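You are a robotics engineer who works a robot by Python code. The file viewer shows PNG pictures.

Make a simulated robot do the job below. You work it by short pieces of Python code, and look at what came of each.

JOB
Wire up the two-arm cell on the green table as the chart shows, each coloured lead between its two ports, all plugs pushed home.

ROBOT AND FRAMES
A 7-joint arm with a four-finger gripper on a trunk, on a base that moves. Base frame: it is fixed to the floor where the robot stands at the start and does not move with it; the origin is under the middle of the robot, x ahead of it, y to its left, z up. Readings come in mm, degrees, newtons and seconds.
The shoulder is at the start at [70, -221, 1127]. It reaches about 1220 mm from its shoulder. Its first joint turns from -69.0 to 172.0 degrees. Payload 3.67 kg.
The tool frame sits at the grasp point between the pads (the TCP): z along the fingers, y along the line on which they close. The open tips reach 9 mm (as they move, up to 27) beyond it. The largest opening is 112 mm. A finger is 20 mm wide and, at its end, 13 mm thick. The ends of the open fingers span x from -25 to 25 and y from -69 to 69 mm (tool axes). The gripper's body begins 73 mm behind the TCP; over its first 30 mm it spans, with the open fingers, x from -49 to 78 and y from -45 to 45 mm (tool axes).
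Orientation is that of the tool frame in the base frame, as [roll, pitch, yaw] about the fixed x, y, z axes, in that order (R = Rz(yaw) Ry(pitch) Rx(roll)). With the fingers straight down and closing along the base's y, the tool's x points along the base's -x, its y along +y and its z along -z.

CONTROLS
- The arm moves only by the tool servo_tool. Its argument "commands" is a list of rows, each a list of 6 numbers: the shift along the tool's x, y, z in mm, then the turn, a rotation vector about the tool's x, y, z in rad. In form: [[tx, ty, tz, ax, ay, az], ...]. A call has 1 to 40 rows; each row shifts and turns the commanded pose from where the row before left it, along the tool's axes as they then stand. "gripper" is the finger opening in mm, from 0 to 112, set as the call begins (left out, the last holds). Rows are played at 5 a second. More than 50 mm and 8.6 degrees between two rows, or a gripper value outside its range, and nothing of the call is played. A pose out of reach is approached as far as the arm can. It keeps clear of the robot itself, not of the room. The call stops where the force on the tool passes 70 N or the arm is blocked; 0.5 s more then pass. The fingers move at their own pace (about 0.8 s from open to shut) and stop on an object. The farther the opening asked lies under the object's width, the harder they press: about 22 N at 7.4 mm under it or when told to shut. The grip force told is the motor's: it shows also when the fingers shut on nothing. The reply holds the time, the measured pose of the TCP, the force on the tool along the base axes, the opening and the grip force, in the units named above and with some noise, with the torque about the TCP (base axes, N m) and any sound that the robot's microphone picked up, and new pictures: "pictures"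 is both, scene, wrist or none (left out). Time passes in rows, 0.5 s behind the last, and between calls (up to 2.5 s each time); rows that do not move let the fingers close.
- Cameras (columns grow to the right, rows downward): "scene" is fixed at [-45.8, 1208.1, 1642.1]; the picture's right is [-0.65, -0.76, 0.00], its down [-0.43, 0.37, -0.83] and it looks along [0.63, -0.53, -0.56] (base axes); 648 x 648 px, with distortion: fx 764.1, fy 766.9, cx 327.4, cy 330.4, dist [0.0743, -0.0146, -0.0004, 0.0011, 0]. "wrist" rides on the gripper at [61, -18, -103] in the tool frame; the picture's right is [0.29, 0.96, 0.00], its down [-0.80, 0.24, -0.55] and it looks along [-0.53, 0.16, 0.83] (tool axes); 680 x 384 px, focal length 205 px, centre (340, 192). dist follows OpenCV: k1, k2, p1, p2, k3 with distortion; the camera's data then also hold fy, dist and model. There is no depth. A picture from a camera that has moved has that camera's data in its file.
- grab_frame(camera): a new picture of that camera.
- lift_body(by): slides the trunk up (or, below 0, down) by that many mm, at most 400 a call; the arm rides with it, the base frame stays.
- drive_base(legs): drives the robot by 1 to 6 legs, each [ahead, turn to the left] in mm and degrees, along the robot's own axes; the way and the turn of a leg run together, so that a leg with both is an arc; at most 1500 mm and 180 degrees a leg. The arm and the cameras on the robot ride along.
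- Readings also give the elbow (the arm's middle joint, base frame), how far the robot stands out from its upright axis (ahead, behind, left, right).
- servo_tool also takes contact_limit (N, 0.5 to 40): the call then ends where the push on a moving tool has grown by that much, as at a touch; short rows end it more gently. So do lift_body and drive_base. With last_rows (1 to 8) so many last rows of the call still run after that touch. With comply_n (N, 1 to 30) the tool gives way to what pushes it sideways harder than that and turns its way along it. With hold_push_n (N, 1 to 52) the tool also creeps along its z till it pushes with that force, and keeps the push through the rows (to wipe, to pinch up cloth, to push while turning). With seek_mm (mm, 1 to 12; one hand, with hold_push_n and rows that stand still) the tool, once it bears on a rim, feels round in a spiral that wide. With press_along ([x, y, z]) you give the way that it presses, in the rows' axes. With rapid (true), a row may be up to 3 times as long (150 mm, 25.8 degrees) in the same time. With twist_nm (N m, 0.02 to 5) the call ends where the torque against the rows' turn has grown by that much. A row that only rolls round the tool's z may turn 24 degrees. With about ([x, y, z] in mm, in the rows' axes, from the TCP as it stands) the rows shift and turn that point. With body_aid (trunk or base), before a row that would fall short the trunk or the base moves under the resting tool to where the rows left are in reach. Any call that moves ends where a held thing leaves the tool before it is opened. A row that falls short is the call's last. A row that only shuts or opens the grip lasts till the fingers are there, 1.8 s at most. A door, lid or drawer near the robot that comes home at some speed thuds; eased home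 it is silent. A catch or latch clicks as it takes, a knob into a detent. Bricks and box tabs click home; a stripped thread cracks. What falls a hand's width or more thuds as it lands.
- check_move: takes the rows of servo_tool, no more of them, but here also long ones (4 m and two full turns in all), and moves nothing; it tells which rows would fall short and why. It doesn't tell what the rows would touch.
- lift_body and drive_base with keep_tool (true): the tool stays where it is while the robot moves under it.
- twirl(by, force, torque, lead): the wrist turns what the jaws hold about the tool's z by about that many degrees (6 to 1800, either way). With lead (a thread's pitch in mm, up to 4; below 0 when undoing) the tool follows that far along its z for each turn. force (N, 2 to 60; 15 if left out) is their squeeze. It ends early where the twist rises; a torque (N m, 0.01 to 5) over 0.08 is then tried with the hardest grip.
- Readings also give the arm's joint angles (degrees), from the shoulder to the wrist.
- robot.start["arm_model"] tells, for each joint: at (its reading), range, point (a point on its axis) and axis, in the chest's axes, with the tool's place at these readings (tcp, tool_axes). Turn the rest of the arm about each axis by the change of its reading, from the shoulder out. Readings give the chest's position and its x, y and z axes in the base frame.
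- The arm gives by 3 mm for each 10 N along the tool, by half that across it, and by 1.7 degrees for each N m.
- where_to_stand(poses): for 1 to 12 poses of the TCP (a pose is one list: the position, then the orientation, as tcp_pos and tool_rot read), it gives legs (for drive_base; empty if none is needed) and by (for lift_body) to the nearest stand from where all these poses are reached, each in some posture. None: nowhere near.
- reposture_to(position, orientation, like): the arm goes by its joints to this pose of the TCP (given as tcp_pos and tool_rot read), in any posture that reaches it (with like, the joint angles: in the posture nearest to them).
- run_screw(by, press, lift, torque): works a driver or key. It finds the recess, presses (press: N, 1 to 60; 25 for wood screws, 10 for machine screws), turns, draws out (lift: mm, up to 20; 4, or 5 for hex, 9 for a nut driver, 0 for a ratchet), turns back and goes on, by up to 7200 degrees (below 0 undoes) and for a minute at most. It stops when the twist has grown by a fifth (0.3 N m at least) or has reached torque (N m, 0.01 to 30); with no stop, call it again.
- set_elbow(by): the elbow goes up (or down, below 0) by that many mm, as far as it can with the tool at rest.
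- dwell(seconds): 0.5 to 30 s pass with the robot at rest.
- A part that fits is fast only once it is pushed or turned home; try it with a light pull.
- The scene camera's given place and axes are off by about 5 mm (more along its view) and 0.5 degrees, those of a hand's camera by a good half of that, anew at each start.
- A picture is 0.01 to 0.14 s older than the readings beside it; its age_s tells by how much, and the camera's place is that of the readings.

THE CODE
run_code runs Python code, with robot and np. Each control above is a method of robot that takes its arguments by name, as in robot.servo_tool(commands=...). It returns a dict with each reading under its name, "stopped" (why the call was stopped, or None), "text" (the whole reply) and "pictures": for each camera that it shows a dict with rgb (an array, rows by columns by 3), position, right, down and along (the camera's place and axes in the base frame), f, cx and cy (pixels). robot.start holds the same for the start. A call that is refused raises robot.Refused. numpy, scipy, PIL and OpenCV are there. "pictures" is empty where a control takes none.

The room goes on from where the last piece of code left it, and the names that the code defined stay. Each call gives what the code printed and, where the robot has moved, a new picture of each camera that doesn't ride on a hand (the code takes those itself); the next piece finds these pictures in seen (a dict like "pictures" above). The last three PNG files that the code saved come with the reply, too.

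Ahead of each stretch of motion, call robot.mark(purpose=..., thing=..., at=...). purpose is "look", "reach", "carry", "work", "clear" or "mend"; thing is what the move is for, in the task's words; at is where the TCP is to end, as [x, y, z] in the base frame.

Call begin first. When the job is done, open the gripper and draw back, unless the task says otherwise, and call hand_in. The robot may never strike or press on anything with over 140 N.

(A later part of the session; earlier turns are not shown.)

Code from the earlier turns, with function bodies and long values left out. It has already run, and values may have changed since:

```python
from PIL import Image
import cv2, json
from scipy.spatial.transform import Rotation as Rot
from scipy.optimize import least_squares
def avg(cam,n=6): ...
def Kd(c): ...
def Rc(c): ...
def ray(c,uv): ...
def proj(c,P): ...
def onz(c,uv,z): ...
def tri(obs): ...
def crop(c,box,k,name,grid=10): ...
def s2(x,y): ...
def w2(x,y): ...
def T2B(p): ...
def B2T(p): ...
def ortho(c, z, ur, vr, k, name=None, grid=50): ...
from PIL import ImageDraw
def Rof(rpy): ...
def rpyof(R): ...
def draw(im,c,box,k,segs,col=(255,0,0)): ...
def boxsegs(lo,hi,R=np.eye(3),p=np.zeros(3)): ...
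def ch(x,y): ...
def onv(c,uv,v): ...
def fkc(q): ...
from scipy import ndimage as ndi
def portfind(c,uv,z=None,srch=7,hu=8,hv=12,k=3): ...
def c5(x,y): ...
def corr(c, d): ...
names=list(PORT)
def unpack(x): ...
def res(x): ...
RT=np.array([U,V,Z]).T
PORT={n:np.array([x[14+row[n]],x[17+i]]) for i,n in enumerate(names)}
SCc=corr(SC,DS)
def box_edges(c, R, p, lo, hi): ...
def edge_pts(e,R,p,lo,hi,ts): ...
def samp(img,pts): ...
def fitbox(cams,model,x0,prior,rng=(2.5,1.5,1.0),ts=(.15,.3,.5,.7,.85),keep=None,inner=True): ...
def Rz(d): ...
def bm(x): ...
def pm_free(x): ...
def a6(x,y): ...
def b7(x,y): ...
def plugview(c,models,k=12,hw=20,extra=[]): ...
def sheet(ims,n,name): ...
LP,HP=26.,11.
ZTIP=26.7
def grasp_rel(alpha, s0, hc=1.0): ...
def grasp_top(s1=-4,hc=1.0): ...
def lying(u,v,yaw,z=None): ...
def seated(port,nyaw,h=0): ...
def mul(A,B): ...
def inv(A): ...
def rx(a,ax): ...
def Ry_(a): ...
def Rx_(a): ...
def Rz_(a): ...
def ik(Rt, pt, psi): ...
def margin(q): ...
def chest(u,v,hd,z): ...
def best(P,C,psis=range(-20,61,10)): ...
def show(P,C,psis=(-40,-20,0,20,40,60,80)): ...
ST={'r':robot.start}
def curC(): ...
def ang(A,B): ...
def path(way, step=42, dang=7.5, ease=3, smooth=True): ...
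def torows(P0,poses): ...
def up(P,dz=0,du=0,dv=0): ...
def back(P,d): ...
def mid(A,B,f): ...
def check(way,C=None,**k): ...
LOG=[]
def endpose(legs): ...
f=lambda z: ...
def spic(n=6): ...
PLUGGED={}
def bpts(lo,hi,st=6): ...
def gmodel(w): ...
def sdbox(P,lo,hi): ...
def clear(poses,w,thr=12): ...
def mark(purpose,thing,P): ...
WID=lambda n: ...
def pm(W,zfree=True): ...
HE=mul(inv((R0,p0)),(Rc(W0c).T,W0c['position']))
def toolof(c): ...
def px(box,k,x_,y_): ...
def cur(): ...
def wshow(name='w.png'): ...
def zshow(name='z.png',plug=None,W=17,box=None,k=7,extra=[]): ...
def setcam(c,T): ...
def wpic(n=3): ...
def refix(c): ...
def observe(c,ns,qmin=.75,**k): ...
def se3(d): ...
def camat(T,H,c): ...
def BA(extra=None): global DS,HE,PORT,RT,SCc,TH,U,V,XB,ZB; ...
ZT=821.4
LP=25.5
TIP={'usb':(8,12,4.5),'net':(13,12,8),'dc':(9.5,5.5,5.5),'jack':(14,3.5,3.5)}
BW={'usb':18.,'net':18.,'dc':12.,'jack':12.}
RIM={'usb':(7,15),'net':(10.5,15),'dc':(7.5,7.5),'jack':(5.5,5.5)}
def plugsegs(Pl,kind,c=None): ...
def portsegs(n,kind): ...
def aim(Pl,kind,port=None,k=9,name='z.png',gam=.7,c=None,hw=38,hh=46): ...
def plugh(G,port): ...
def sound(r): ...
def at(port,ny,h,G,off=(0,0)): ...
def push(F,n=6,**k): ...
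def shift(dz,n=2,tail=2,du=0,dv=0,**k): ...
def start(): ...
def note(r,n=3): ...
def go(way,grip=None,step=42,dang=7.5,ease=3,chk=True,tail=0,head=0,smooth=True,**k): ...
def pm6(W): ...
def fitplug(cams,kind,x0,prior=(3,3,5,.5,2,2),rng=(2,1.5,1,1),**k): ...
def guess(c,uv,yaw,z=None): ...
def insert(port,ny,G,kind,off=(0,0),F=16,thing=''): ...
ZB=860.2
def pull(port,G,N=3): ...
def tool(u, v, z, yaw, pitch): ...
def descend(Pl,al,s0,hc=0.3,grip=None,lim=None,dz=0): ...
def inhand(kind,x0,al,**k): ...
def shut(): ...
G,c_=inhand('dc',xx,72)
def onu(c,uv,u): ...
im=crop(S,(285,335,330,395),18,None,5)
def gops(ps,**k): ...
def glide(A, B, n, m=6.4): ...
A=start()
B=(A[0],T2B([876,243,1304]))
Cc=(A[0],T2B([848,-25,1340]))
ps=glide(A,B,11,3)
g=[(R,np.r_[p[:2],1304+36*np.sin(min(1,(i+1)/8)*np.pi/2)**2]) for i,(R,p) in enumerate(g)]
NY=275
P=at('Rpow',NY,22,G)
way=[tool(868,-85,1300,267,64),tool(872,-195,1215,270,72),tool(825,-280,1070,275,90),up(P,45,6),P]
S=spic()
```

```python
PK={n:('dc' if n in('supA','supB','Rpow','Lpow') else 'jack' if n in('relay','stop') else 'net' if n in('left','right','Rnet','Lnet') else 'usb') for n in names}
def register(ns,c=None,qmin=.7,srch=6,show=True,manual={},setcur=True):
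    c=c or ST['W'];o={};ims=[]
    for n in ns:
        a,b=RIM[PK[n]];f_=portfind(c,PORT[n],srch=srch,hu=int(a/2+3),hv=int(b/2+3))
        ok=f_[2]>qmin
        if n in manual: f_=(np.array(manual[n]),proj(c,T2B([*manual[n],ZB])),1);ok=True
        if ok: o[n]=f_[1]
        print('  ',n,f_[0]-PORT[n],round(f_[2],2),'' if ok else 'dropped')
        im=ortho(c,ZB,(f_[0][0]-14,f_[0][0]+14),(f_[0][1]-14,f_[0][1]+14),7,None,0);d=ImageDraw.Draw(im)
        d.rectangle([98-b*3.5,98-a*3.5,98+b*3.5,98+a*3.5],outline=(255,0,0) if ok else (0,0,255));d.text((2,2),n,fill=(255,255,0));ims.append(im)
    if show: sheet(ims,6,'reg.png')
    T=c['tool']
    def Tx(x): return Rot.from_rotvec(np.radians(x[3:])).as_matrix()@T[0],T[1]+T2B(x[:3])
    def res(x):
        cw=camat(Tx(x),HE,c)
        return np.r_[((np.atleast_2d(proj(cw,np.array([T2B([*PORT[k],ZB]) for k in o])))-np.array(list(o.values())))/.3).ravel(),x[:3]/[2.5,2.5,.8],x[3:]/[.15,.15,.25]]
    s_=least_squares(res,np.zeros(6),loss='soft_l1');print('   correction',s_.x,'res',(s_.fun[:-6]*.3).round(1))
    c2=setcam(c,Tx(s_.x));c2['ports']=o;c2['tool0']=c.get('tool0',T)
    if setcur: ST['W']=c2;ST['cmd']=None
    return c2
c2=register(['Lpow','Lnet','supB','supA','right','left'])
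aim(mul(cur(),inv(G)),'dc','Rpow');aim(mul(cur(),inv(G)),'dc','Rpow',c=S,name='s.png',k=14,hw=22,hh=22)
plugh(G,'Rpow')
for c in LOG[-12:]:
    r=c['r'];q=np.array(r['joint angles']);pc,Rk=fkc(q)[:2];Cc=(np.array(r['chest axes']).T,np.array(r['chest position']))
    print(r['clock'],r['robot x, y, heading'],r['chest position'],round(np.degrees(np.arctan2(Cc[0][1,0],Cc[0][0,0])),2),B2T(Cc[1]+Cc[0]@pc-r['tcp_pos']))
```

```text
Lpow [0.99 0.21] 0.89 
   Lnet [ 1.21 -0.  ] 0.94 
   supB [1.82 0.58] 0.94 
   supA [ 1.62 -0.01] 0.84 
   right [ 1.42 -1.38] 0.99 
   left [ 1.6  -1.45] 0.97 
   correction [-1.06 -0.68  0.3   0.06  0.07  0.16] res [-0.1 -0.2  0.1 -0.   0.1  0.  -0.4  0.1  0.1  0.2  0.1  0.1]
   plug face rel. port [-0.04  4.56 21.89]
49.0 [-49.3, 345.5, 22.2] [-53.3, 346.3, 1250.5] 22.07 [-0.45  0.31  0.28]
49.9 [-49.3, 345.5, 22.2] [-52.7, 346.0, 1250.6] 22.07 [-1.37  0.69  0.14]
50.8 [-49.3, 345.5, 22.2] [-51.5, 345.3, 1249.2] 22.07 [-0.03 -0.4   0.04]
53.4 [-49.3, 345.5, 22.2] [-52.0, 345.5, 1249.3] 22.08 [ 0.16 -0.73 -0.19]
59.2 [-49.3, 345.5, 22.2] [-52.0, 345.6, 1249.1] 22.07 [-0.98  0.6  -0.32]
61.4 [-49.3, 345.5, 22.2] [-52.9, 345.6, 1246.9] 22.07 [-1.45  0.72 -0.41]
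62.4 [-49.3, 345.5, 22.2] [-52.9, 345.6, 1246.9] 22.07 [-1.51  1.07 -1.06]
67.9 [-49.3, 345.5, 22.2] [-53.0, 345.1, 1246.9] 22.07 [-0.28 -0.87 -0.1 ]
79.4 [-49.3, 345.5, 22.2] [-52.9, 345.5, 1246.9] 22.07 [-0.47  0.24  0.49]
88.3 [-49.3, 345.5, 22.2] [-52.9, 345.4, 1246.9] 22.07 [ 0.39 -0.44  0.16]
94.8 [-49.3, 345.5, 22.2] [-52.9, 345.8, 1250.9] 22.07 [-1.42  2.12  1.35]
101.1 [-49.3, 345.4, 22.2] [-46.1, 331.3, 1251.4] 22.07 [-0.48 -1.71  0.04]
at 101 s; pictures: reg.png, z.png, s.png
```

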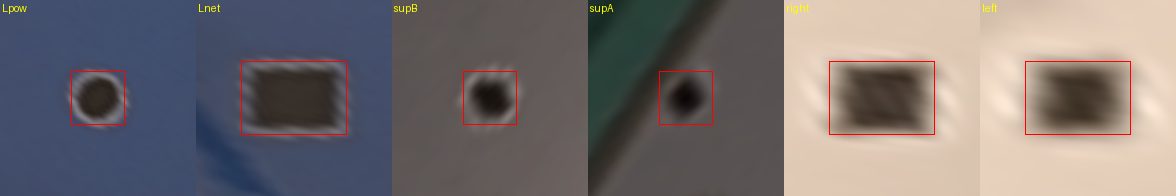

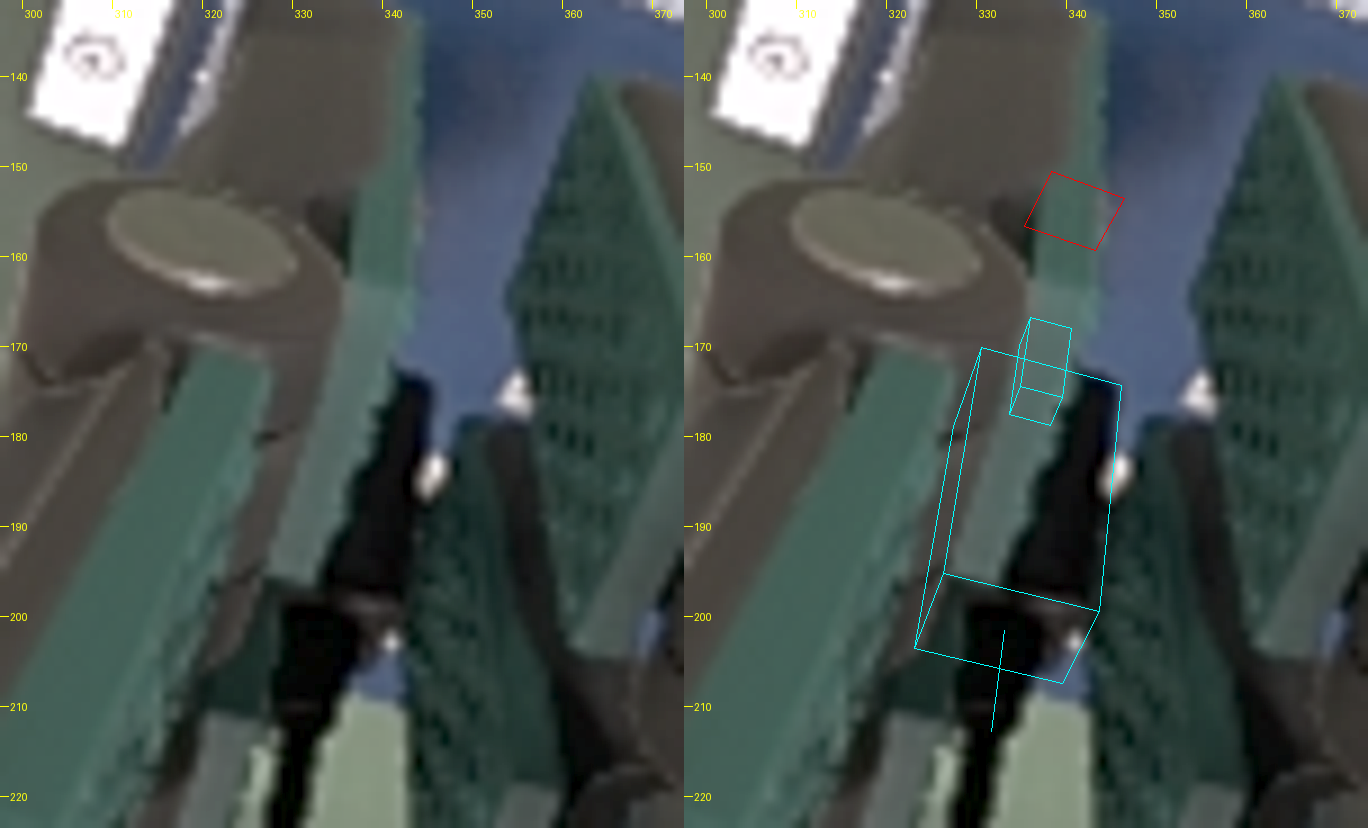

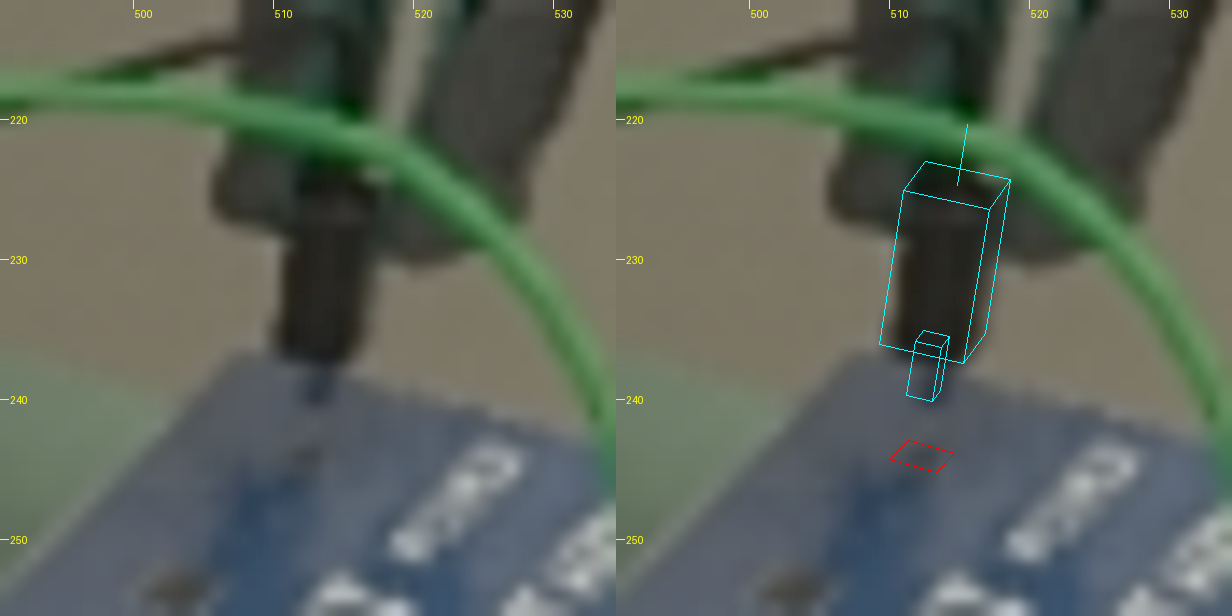

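```python
old=ST['W'];ST['W']=wpic();print(B2T(ST['W']['raw']['position']-old['raw']['position']))
register(['Lpow','Lnet','supB','supA','right','left']);plugh(G,'Rpow');print(robot.grab_frame(camera='wrist')['text'])
```

```text
[0. 0. 0.]
   Lpow [0.99 0.2 ] 0.89 
   Lnet [ 1.22 -0.01] 0.95 
   supB [1.83 0.59] 0.94 
   supA [ 1.62 -0.03] 0.84 
   right [ 1.43 -1.38] 0.99 
   left [ 1.6  -1.43] 0.97 
   correction [-1.06 -0.68  0.31  0.06  0.07  0.16] res [-0.1 -0.2  0.1 -0.   0.1  0.  -0.4  0.1  0.1  0.2  0.1  0.1]
   plug face rel. port [-0.04  4.56 21.89]
taken
at 101 s; pictures: reg.png
```

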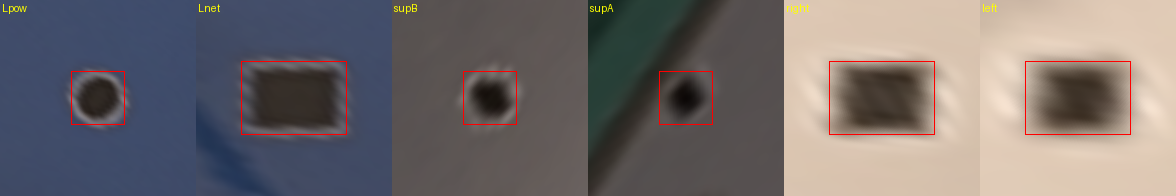

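```python
go([at('Rpow',NY,13.5,G,(0,1.5))],step=4,ease=1,tail=2)
print(ST['r']['chest position']);register(['Lpow','Lnet','supB','supA','right','left']);plugh(G,'Rpow');aim(mul(cur(),inv(G)),'dc','Rpow')
S=spic();aim(mul(cur(),inv(G)),'dc','Rpow',c=S,name='s.png',k=14,hw=22,hh=22)
```

```text
t 102.9 tcpT [ 764.09 -300.36  908.1 ] F [0.32 0.74 0.2 ] M [ 0.01 -0.   -0.01] open 13.4 gf 21.4 q [ 135   67    9   81  -44  -60 -106] stop None ['mean force: [-0.09, -0.04, -0.25]']
   rows 5 err [-0.43 -2.2  -0.65] [0.22 0.2  0.05]
[-46.9, 335.0, 1250.6]
   Lpow [ 0.44 -0.17] 0.93 
   Lnet [ 0.58 -0.24] 0.96 
   supB [0.68 0.02] 0.93 
   supA [-1.55 -2.4 ] 0.85 
   right [ 0.73 -1.49] 0.97 
   left [ 0.89 -1.68] 0.98 
   correction [-0.18  0.06  0.02  0.07  0.12  0.14] res [-0.1 -0.2  0.1 -0.1  0.1 -0.1 -2.9  0.2  0.1  0.2  0.2  0.2]
   plug face rel. port [-0.55 -0.68 12.82]
at 103 s; pictures: scene, reg.png, z.png, s.png
```

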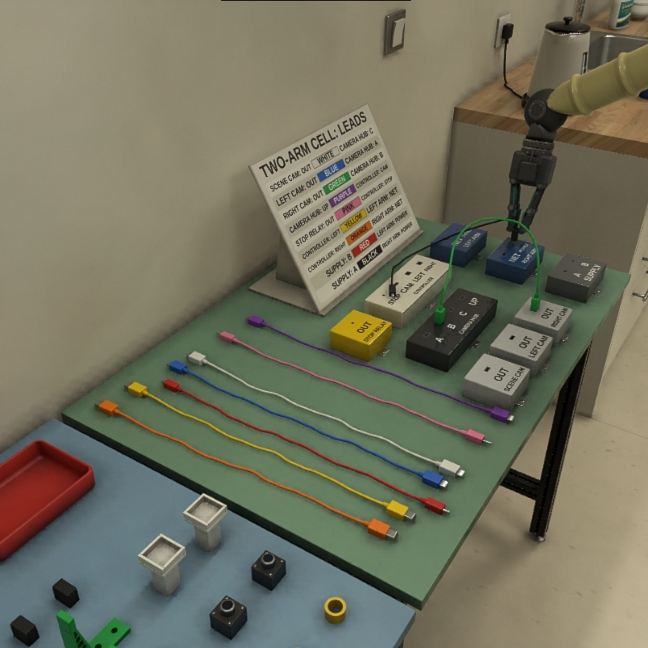

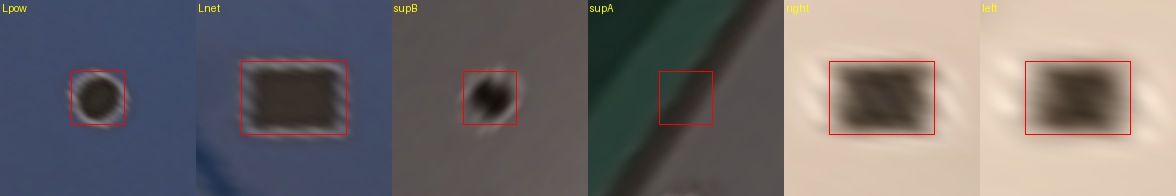

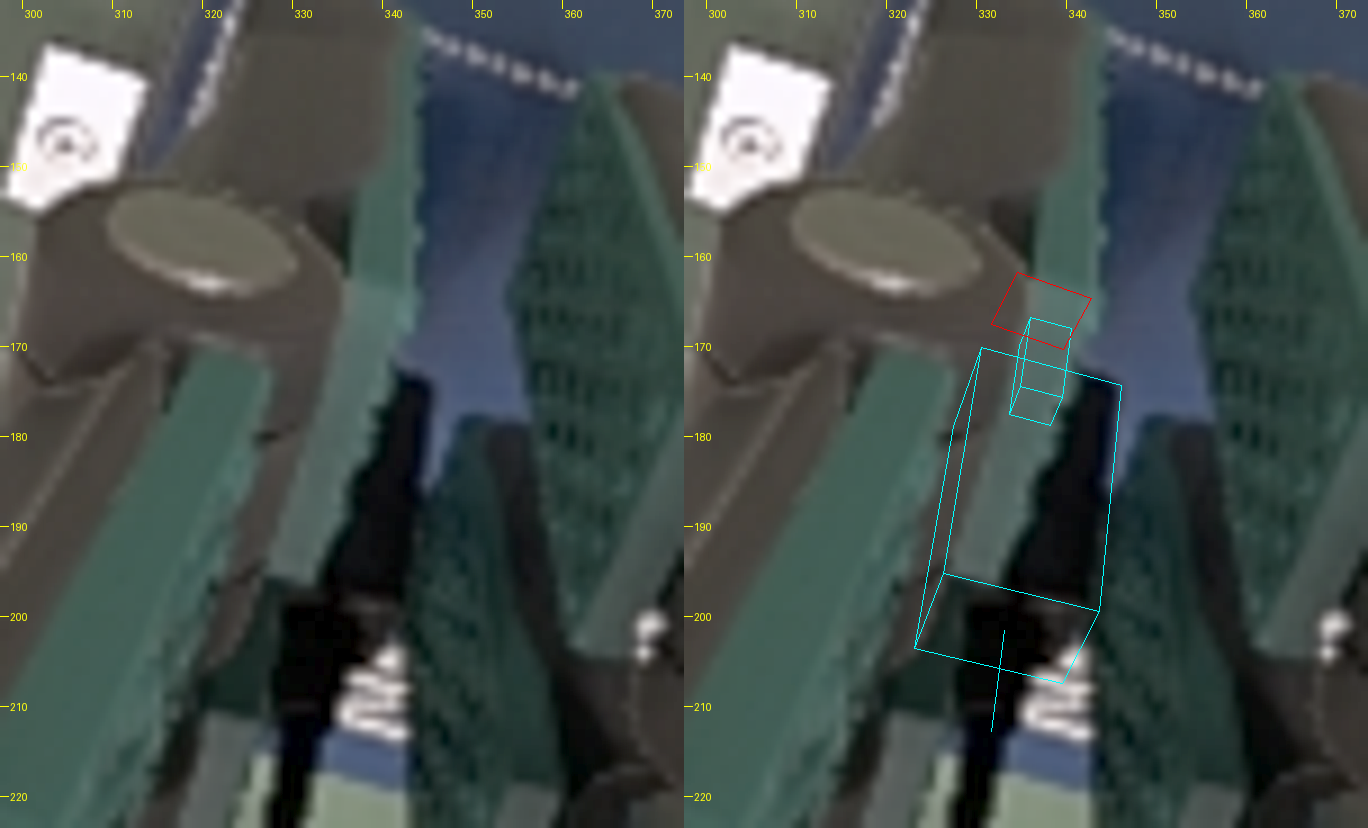

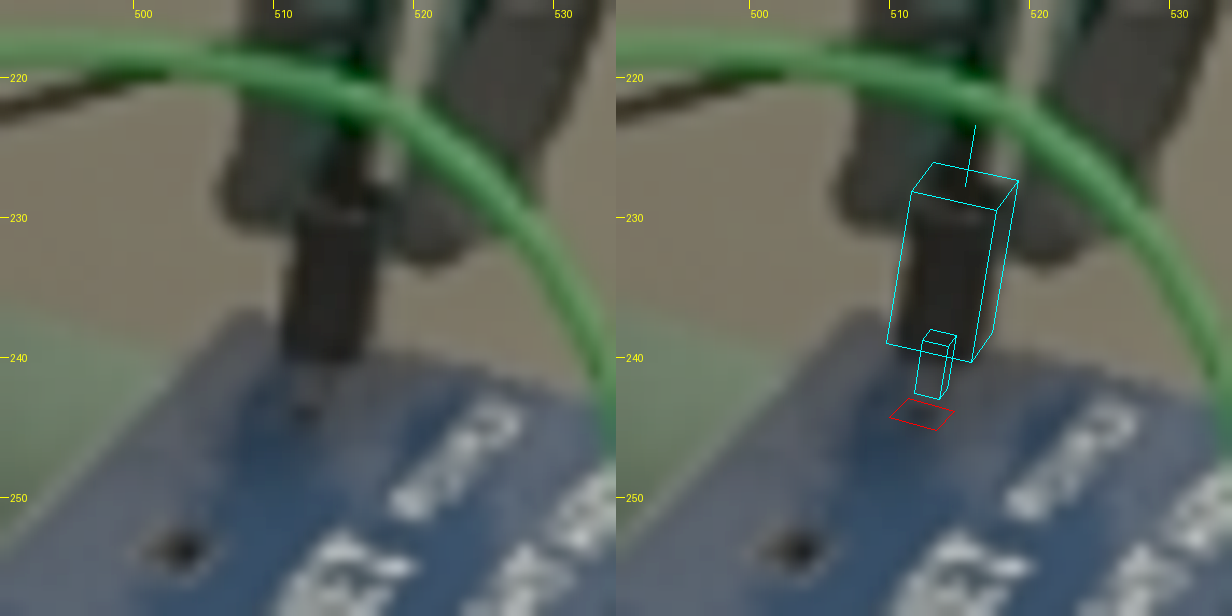

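```python
def insert(port,ny,G,kind,off=(0,0),F=16,thing=''):
    tl=TIP[kind][0]
    mark('work',thing,at(port,ny,1,G,off))
    h=(mul(cur(),inv(G))[1][2]-ZB)
    r=go([at(port,ny,min(tl+3,h-1.5),G,off),at(port,ny,0,G,off)],step=3,ease=0,smooth=False,contact_limit=6)
    d=plugh(G,port)
    if d[2]>tl-1.5: print('ON THE RIM');return False
    snap='heard' in r['text']
    r=push(F);d=plugh(G,port)
    return snap or 'heard' in r['text']
ok=insert('Rpow',NY,G,'dc',(.4,.4),thing='black lead into RIGHT ARM POWER')
aim(mul(cur(),inv(G)),'dc','Rpow');S=spic();aim(mul(cur(),inv(G)),'dc','Rpow',c=S,name='s.png',k=14,hw=22,hh=22)
if ok: print(pull('Rpow',G))
```

```text
t 104.3 tcpT [ 766.75 -299.49  902.  ] F [ 1.27 -1.   -0.7 ] M [-0.05 -0.05 -0.02] open 13.4 gf 22.1 q [ 134   67    9   81  -44  -59 -106] stop stopped in row 5: the force on the tool changed by as much as was asked; the commanded pose now lies on the row's line, as far along as the tool got ["stopped in row 5: the force on the tool changed by as much as was asked; the commanded pose now lies on the row's line, as far along as the tool got"]
   rows 5 err [ 1.83 -0.22  6.75] [0.12 0.3  0.05]
   plug face rel. port [2.35 0.01 6.6 ]
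t 105.8 tcpT [ 766.19 -297.86  895.3 ] F [-0.78 -7.18 14.1 ] M [0.17 0.07 0.04] open 13.4 gf 21.9 q [ 132   67   10   80  -43  -59 -107] stop None ['mean force: [1.42, -4.95, 8.73]', 'heard: snap']
   plug face rel. port [ 1.75  1.75 -0.  ]
   plug face rel. port [ 1.75  1.75 -0.  ]
t 107.0 tcpT [ 766.29 -297.89  895.3 ] F [-1.91 -0.47  3.1 ] M [0.09 0.05 0.05] open 13.4 gf 21.9 q [ 132   67   10   80  -43  -59 -107] stop None ['mean force: [-1.35, -2.3, 3.27]']
   plug face rel. port [1.74 1.84 0.1 ]
True
at 107 s; pictures: scene, z.png, s.png
```

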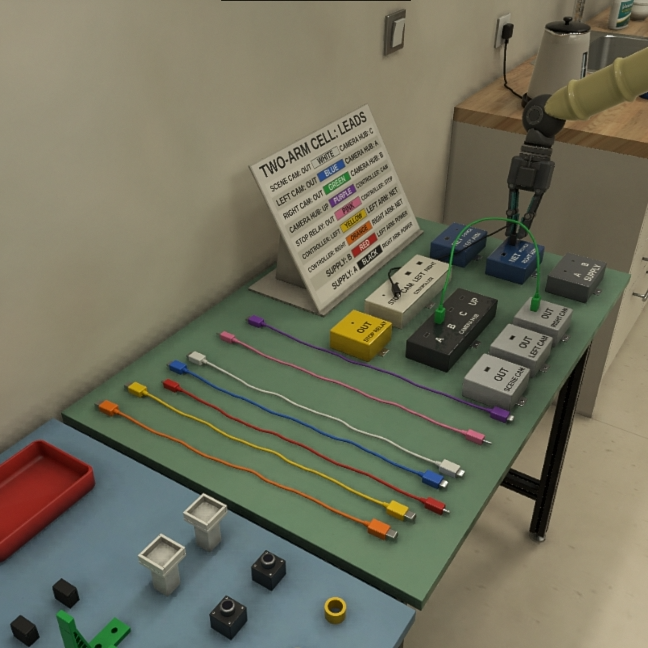

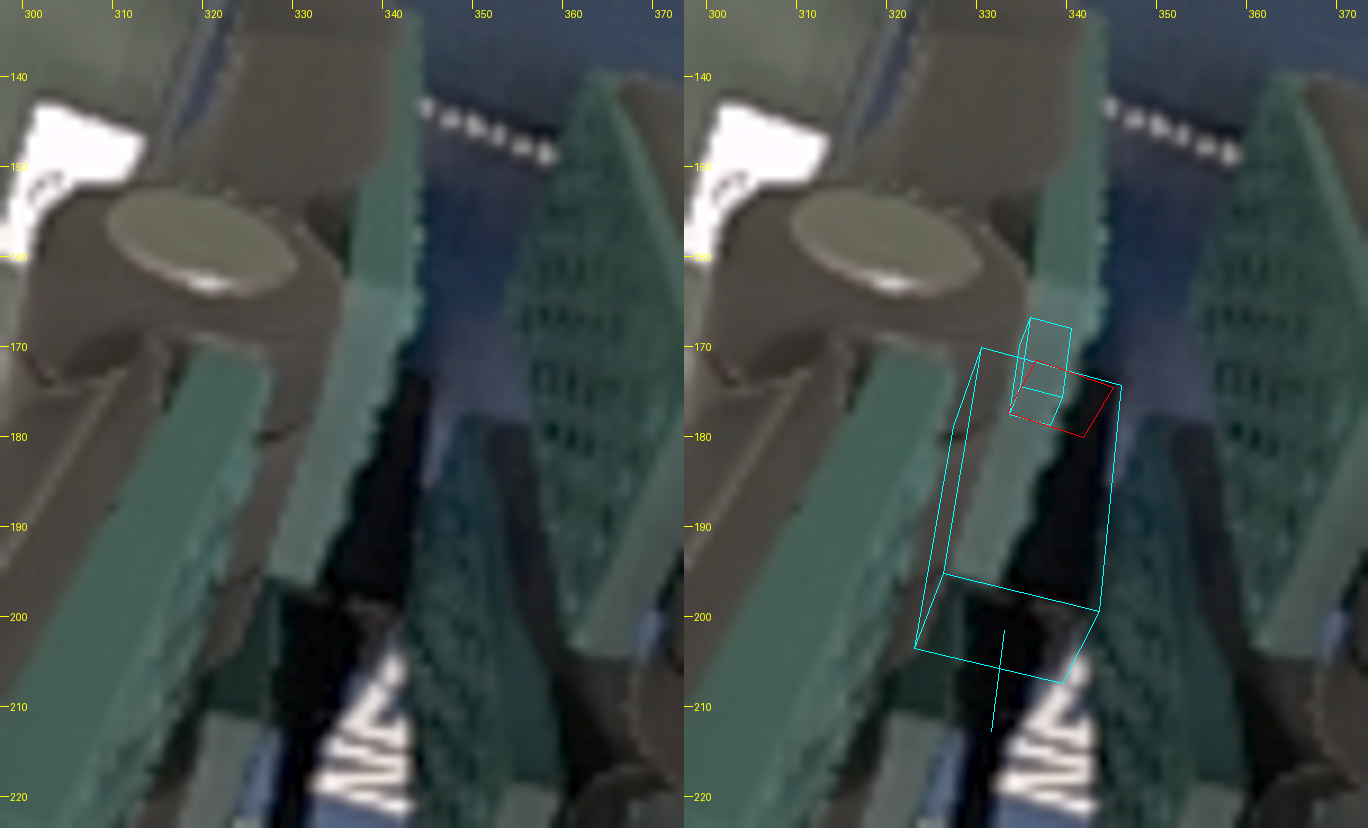

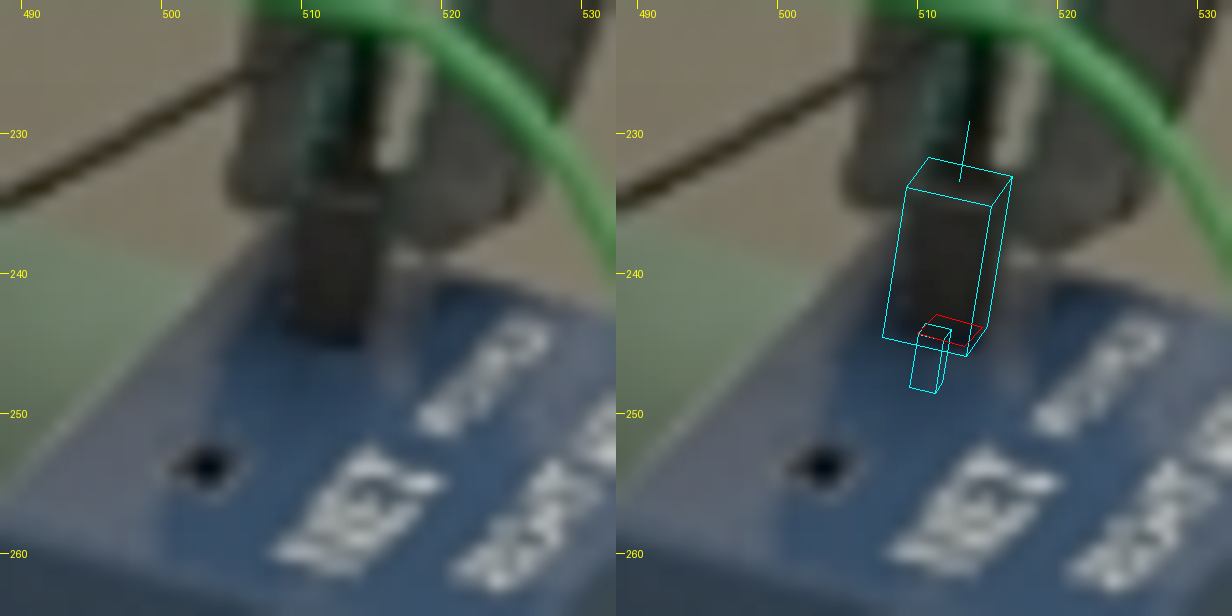

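```python
r=shift(2.6,1,2);plugh(G,'Rpow');PLUGGED['Rpow']='black'
A=cur();E=up(A,120,10,-30);mark('clear','black lead',E)
go([up(A,35,0,-12),E],grip=26,head=2,step=32)
wshow();S=spic();crop(S,(360,190,560,330),7,'s.png')
```

```text
t 107.7 tcpT [ 766.32 -297.79  895.4 ] F [-3.23  0.02 -3.1 ] M [-0.02  0.04  0.07] open 13.4 gf 22.1 q [ 133   66   10   81  -44  -59 -106] stop None ['mean force: [-2.11, -0.2, -2.55]']
   plug face rel. port [1.71 1.74 0.05]
t 111.4 tcpT [ 774.91 -328.2  1019.1 ] F [0.  0.  0.1] M [ 0.   -0.02  0.01] open 26.1 gf 0.1 q [ 146   66    6   78  -44  -70 -105] stop None []
   rows 8 err [-1.41 -0.41  3.7 ] [0.23 0.   0.1 ]
at 111 s; pictures: scene, w.png, s.png
```

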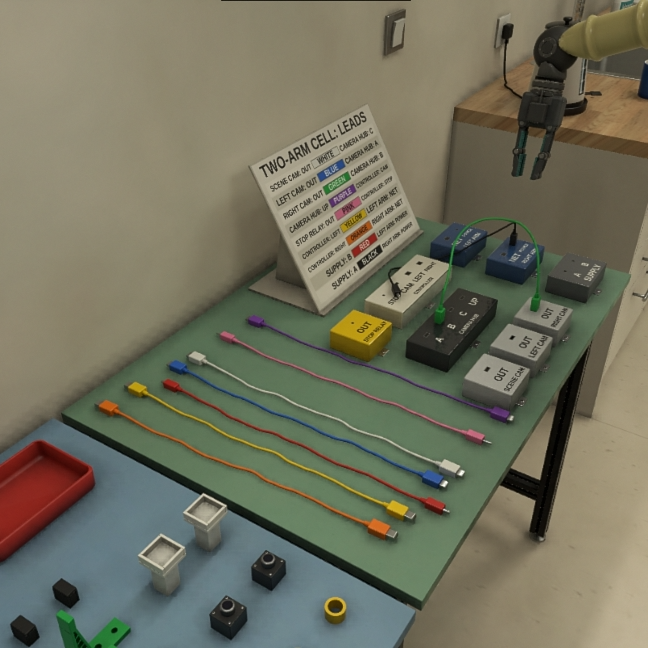

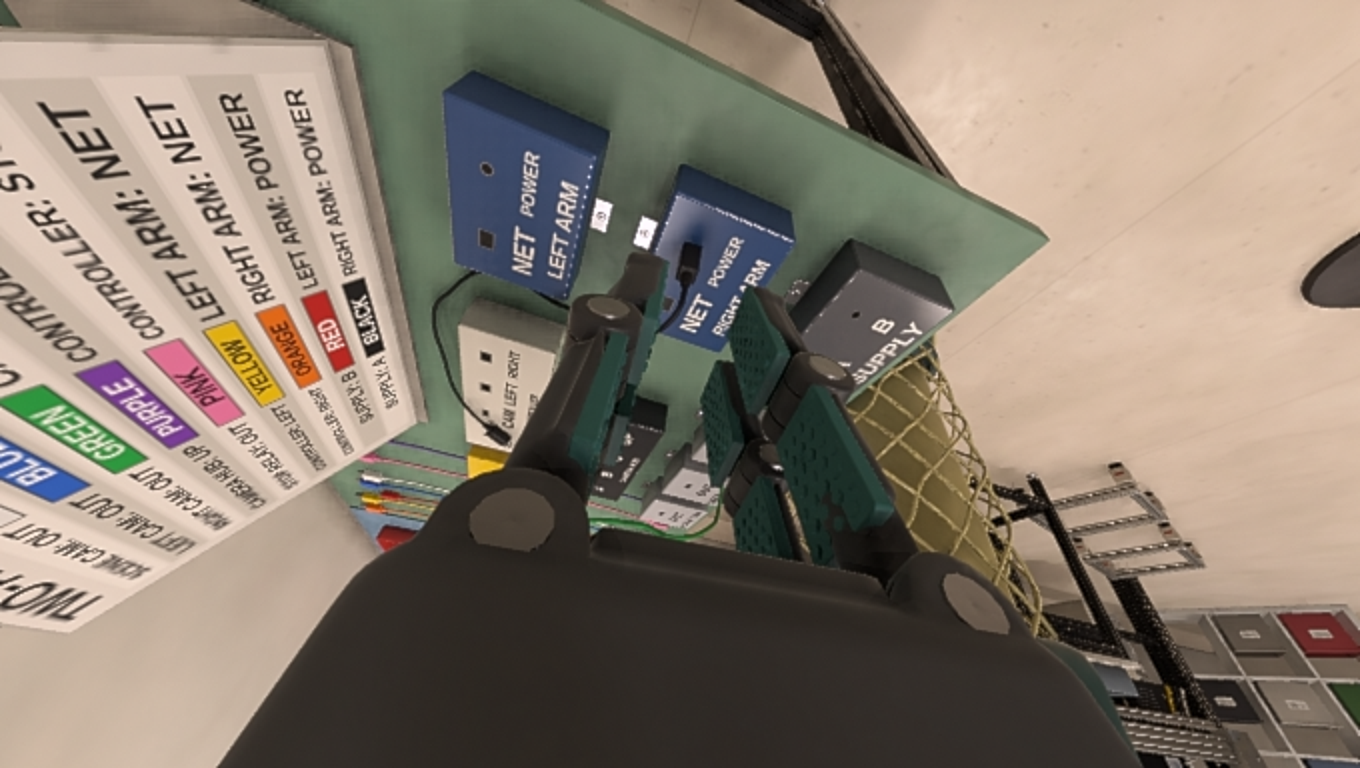

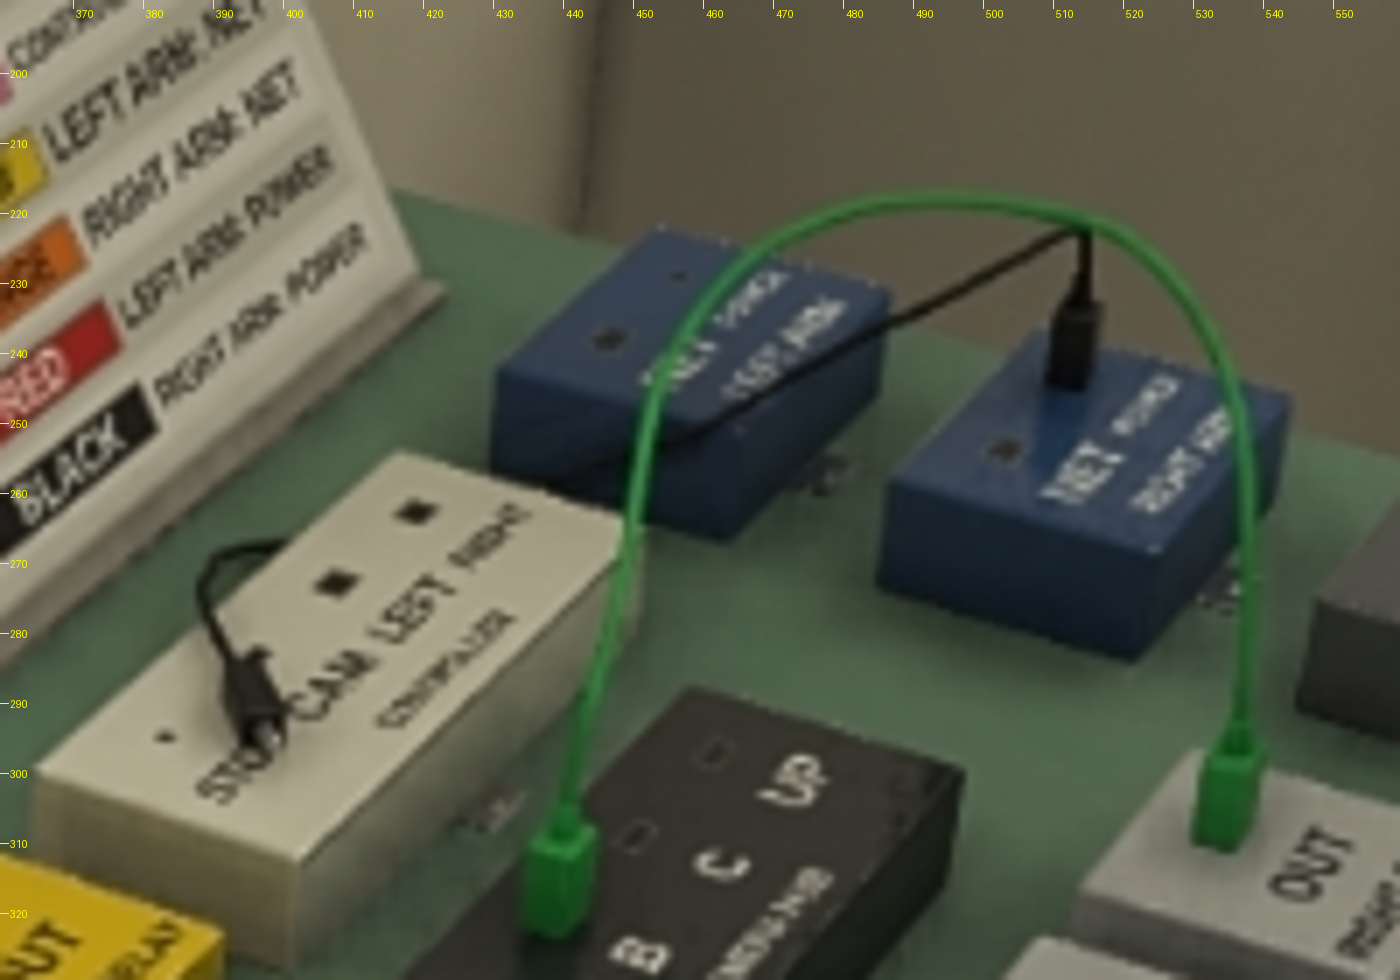

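```python
def fitreg(cams,kind,x0,free=(0,1,2),prior=(4,4,12,2,10,15),mask=None):
    # silhouette fit by colour: body + strain relief against the local background
    x0=np.r_[x0,[ZT,0,0][len(x0)-3:]].astype(float);W=BW[kind];free=list(free);prior=np.array(prior,float);x=x0.copy()
    ch_=.7
    body=np.array([[a,b*(W/2-(ch_ if k==0 else 0)),c*(HP/2-(ch_ if k==1 else 0))] for a in(-LP,0) for b in(-1,1) for c in(-1,1) for k in(0,1)])
    an=np.arange(8)*np.pi/4
    rel=np.array([[a,r*np.cos(t),r*np.sin(t)] for a,r in((-LP,3.9),(-LP-9.5,3)) for t in an])
    tl,tw,th=TIP[kind];tip=np.array([[a,b*(tw/2+.8),c*(th/2+.8)] for a in(0.5,tl+1) for b in(-1,1) for c in(-1,1)])
    cab=np.array([[a,4.5*np.cos(t),4.5*np.sin(t)] for a in(-LP-9,-LP-30) for t in an])
    def sdf(c,Q,R,p,pts):
        h=cv2.convexHull(proj(c,Q@R.T+p).astype(np.float32))[:,0].astype(float);e=np.roll(h,-1,0)-h;L_=np.linalg.norm(e,axis=1);ok=L_>1e-4
        n=np.c_[e[:,1],-e[:,0]][ok]/L_[ok,None];h=h[ok]
        n*=np.sign(((h-h.mean(0))*n).sum(1))[:,None]
        return (pts@n.T-(h*n).sum(1)).max(1)
    for it in range(4):
        R,p=pm6(W)(x)[:2];D=[]
        for c in cams:
            uv=proj(c,np.vstack([body,rel])@R.T+p);lo=np.floor(uv.min(0)-6).astype(int);hi=np.ceil(uv.max(0)+7).astype(int)
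            yy,xx_=np.mgrid[max(lo[1],0):min(hi[1],c['rgb'].shape[0]),max(lo[0],0):min(hi[0],c['rgb'].shape[1])];pts=np.c_[xx_.ravel(),yy.ravel()].astype(float)
            col=c['rgb'][yy.ravel(),xx_.ravel()].astype(float);d=np.minimum(sdf(c,body,R,p,pts),sdf(c,rel,R,p,pts));db=sdf(c,body,R,p,pts)
            sz=-db.min();fg=col[db<-min(2.5,.45*sz)/(1+it*.4)];bg=col[(d>2.5/(1+it*.3))&(d<6)&(sdf(c,cab,R,p,pts)>0)&(sdf(c,tip,R,p,pts)>0)]
            from scipy.spatial import cKDTree
            ft=lambda a:np.c_[np.log(a+12).mean(1)*.45,np.log(a[:,0]+12)-np.log(a[:,1]+12),np.log(a[:,2]+12)-np.log(a[:,1]+12)]
            df=cKDTree(ft(fg)).query(ft(col),k=max(2,len(fg)//8))[0].mean(1);dbg=cKDTree(ft(bg)).query(ft(col),k=max(2,len(bg)//12))[0].mean(1)
            al=np.clip((dbg/(df+dbg+1e-6)-.5)*1.5+.5,0,1)
            ok=(np.abs(d)<5)&((sdf(c,cab,R,p,pts)>0)&((sdf(c,tip,R,p,pts)>0)|(db<0)))
            D.append((c,pts[ok],al[ok]))
        def rf(z):
            y=x.copy();y[free]=z;R,p=pm6(W)(y)[:2];r=[]
            for c,pts,al in D:
                d=np.minimum(sdf(c,body,R,p,pts),sdf(c,rel,R,p,pts));r.append((1/(1+np.exp(np.clip(d/.45,-30,30)))-al)/.25)
            return np.r_[np.concatenate(r),(z-x0[free])/prior[free]]
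        s_=least_squares(rf,x[free],diff_step=None,x_scale=1,loss='soft_l1',jac=lambda z:np.array([(rf(z+e*.02)-rf(z-e*.02))/.04 for e in np.eye(len(z))]).T);x[free]=s_.x
    print('   fit',x,round(float(np.sqrt(np.mean(s_.fun**2))),2));return pm6(W)(x)[:2],x
Wc=register(['Lpow','Lnet','right','left'],show=False,setcur=False)
P_,e=tri([(S,(395.5,289.5)),(Wc,(248.5,217.5))]);print(B2T(P_),e)
x0_=[B2T(P_)[0]-9,B2T(P_)[1]+9,135,ZB]
Pl,xx=fitreg([S,Wc],'dc',x0_)
aim(Pl,'dc',c=S,name='s.png',k=16,hw=18,hh=18);aim(Pl,'dc',c=Wc,k=16,hw=18,hh=18)
```

```text
Lpow [ 1.24 -0.04] 0.94 
   Lnet [1.46 0.11] 0.89 
   right [ 1.72 -0.53] 0.99 
   left [ 1.98 -0.54] 0.97 
   correction [-1.18 -0.49  0.12  0.03  0.01  0.16] res [-0.   0.   0.  -0.1 -0.   0.1  0.1  0.1]
[875.09  39.44 867.34] [array([0.1, 0.1]), array([-0.1,  0. ])]
   fit [866.75  49.18 128.94 860.2    0.     0.  ] 0.67
at 111 s; pictures: s.png, z.png
```

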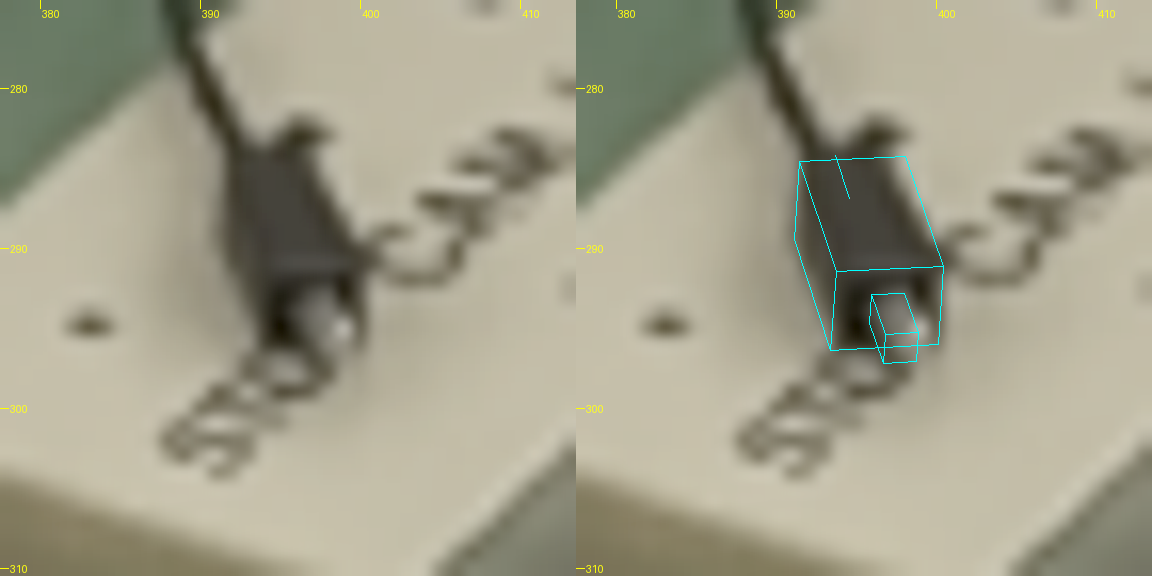

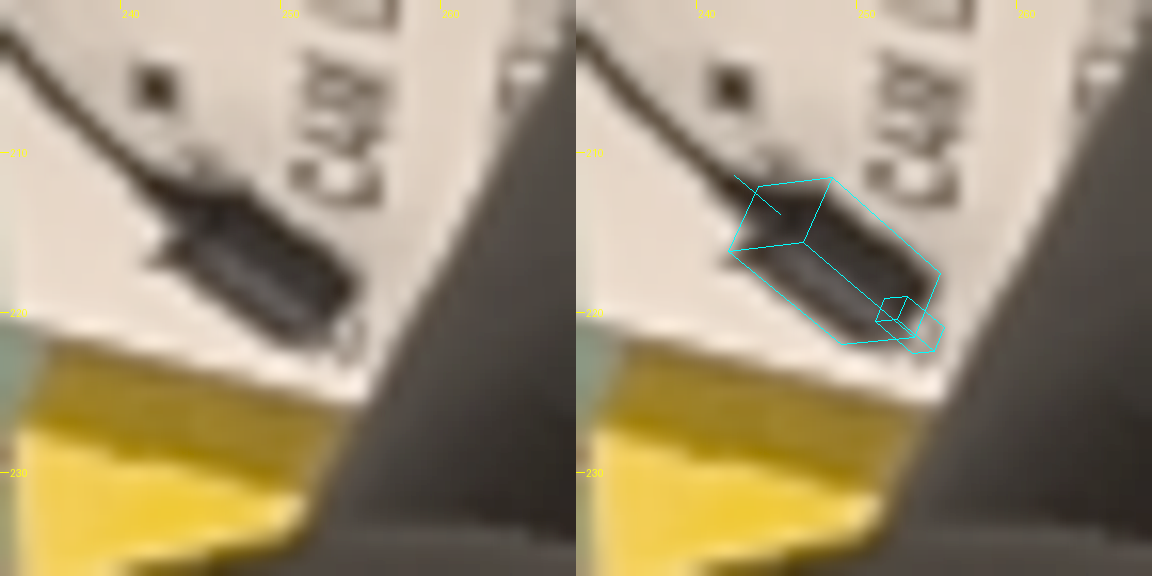

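```python
def cmask(c,col):
    a=c['rgb'].astype(float);r,g,b=a[...,0],a[...,1],a[...,2]
    hsv=cv2.cvtColor(c['rgb'],cv2.COLOR_RGB2HSV).astype(float);h,s_,v=hsv[...,0]*2,hsv[...,1]/255,hsv[...,2]/255
    m={'green':(h>95)&(h<145)&(s_>.45)&(v>.15),'red':((h<12)|(h>350))&(s_>.55)&(v>.2),'orange':(h>14)&(h<32)&(s_>.68)&(v>.3),'yellow':(h>40)&(h<58)&(s_>.65)&(v>.35),
       'black':(v<.2),'purple':(h>265)&(h<310)&(s_>.35),'blue':(h>205)&(h<235)&(s_>.55)&(v>.3),'pink':(h>325)&(h<358)&(s_>.3)&(s_<.65)&(v>.45),'white':(s_<.2)&(v>.65)}[col]
    return ndi.distance_transform_edt(~m)
def carve(cams,col,ur,vr,zr,st=3,tol=.8):
    P=np.array(np.meshgrid(np.arange(*ur,st),np.arange(*vr,st),np.arange(*zr,st),indexing='ij')).reshape(3,-1).T.astype(float)
    for c in cams:
        Q=(P@RT.T-c['position'])@Rc(c).T;x_=Q[:,0]/Q[:,2];y_=Q[:,1]/Q[:,2];K,d=Kd(c);r2=x_*x_+y_*y_;g=1+d[0]*r2+d[1]*r2*r2
        uu=x_*g*K[0,0]+K[0,2];vv=y_*g*K[1,1]+K[1,2]
        D=ndi.map_coordinates(cmask(c,col),[vv,uu],order=1,cval=99);P=P[(D<tol+1.2*K[0,0]/Q[:,2])&(Q[:,2]>0)]
    return P
def thin(P,d=22):
    out=[];P=P.copy()
    while len(P):
        m=np.linalg.norm(P-P[0],axis=1)<d;out.append(P[m].mean(0));P=P[~m]
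    return np.array(out)
print([(i,c['r']['clock']) for i,c in enumerate(LOG) if 'r' in c])
Wa=[c for c in LOG if 'r' in c and c['r']['clock']==53.4][0];Wb=[c for c in LOG if 'r' in c and c['r']['clock']==79.4][0]
ARCH={'green':carve([S,Wa,Wb],'green',(560,860),(-260,130),(890,1080))}
print(thin(ARCH['green']).round())
```

```text
[(2, 17.8), (3, 19.1), (4, 23.9), (5, 26.0), (6, 27.3), (7, 28.2), (8, 28.9), (9, 31.1), (10, 35.4), (11, 38.5), (12, 39.2), (13, 45.3), (14, 47.6), (15, 49.0), (16, 49.9), (17, 50.8), (18, 53.4), (19, 59.2), (20, 61.4), (21, 62.4), (22, 67.9), (23, 79.4), (24, 88.3), (25, 94.8), (26, 101.1), (27, 102.9), (28, 104.3), (29, 105.8), (30, 107.0), (31, 107.7), (32, 111.4)]
[[ 634.  -50.  892.]
 [ 656.  -82.  960.]
 [ 668.  -91.  976.]
 [ 678.  -96.  982.]
 [ 715. -115.  991.]
 [ 734. -120.  988.]
 [ 762.   83.  896.]
 [ 763.   83.  915.]
 [ 781.  -84.  984.]
 [ 789.  -68.  980.]
 [ 784.    4.  969.]
 [ 794.  -42.  974.]]
at 111 s; pictures: none, as the robot has not moved
```

```python
_clear=clear
def clear(poses,w,thr=12,plug=None):
    out=_clear(poses,w,thr);Gm=gmodel(w)
    if plug is not None: Gm['plug']=np.array([inv(plug)[1]+inv(plug)[0]@[s_,0,0] for s_ in np.arange(-35,14,6.)])
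    from scipy.spatial import cKDTree
    for n,A in ARCH.items():
        if not len(A): continue
        t=cKDTree(A)
        for g,Q in Gm.items():
            d=min(t.query((Q@R.T+p)@RT)[0].min() for R,p in poses)
            if d<max(thr,15): out[g,'arch '+n]=round(float(d),1)
    return out
G=grasp_top(-4,.6);P=mul(Pl,G);pre=up(P,45)
m1=mid(cur(),pre,.5);m1=(m1[0],T2B([865,-150,1035]));way=[m1,up(pre,55,0,-15),pre]
print(clear(path([cur()]+way)+[P],24,15))
E=at('supA',180,21,G)
def via(A,B,f,u,v,z): return mid(A,B,f)[0],T2B([u,v,z])
way2=[up(P,70),via(P,E,.05,865,-80,1060),via(P,E,.2,820,-250,1080),via(P,E,.65,680,-275,1030),up(E,45,0,-8),E]
print(clear(path([P]+way2),13,15,G));print(check(way+[P]+way2)[1]['text'])
```

```text
{('finger', 'ctl'): 0.6}
{('finger', 'ctl'): 14.3}
every row is in reach
at 111 s; pictures: scene
```

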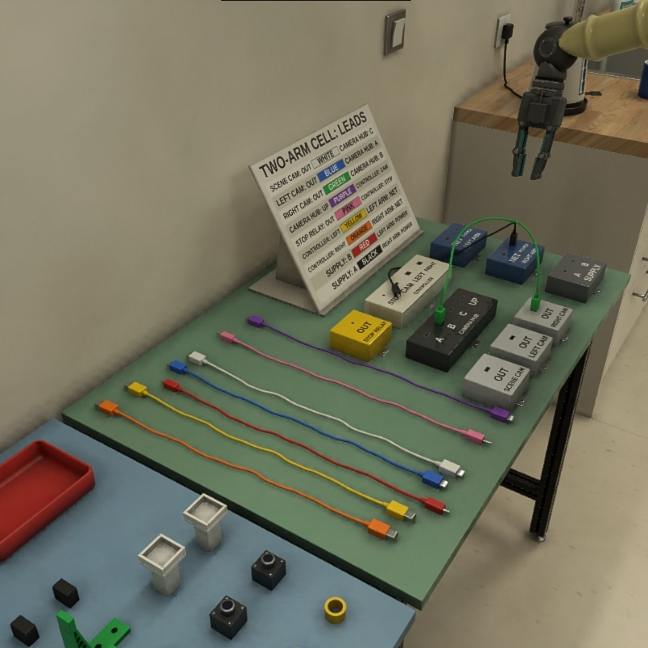

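```python
def inhand(kind,x0,al):
    Pl,xx=fitreg([ST['W']],kind,x0[:4])
    Gm=mul(inv(Pl),cur());c_=Gm[1]+Gm[0]@[-25,0,ZTIP];print('   corner in plug frame',c_,'yaw off',np.degrees(np.arcsin(Gm[0][0,1])).round(1))
    aim(Pl,kind,k=7,name='z0.png')
    return (grasp_rel(al,c_[0],c_[2]+HP/2) if al else grasp_top(c_[0],c_[2]+HP/2)),c_
mark('reach','black lead, second plug',P)
go(way,grip=26,tail=1)
Pl,xx=fitreg([ST['W']],'dc',xx[:4]);aim(Pl,'dc',k=7);wshow()
```

```text
t 115.3 tcpT [887.97  22.32 933.3 ] F [0.21 0.35 0.1 ] M [ 0.03 -0.01  0.02] open 26.1 gf 0.0 q [ 124   36   20   90  -52  -48 -102] stop None []
   rows 14 err [ 2.99 -4.31  0.8 ] [ 0.2  -0.2   0.09]
   fit [867.83  48.13 134.39 860.2    0.     0.  ] 0.84
at 115 s; pictures: scene, z.png, w.png
```

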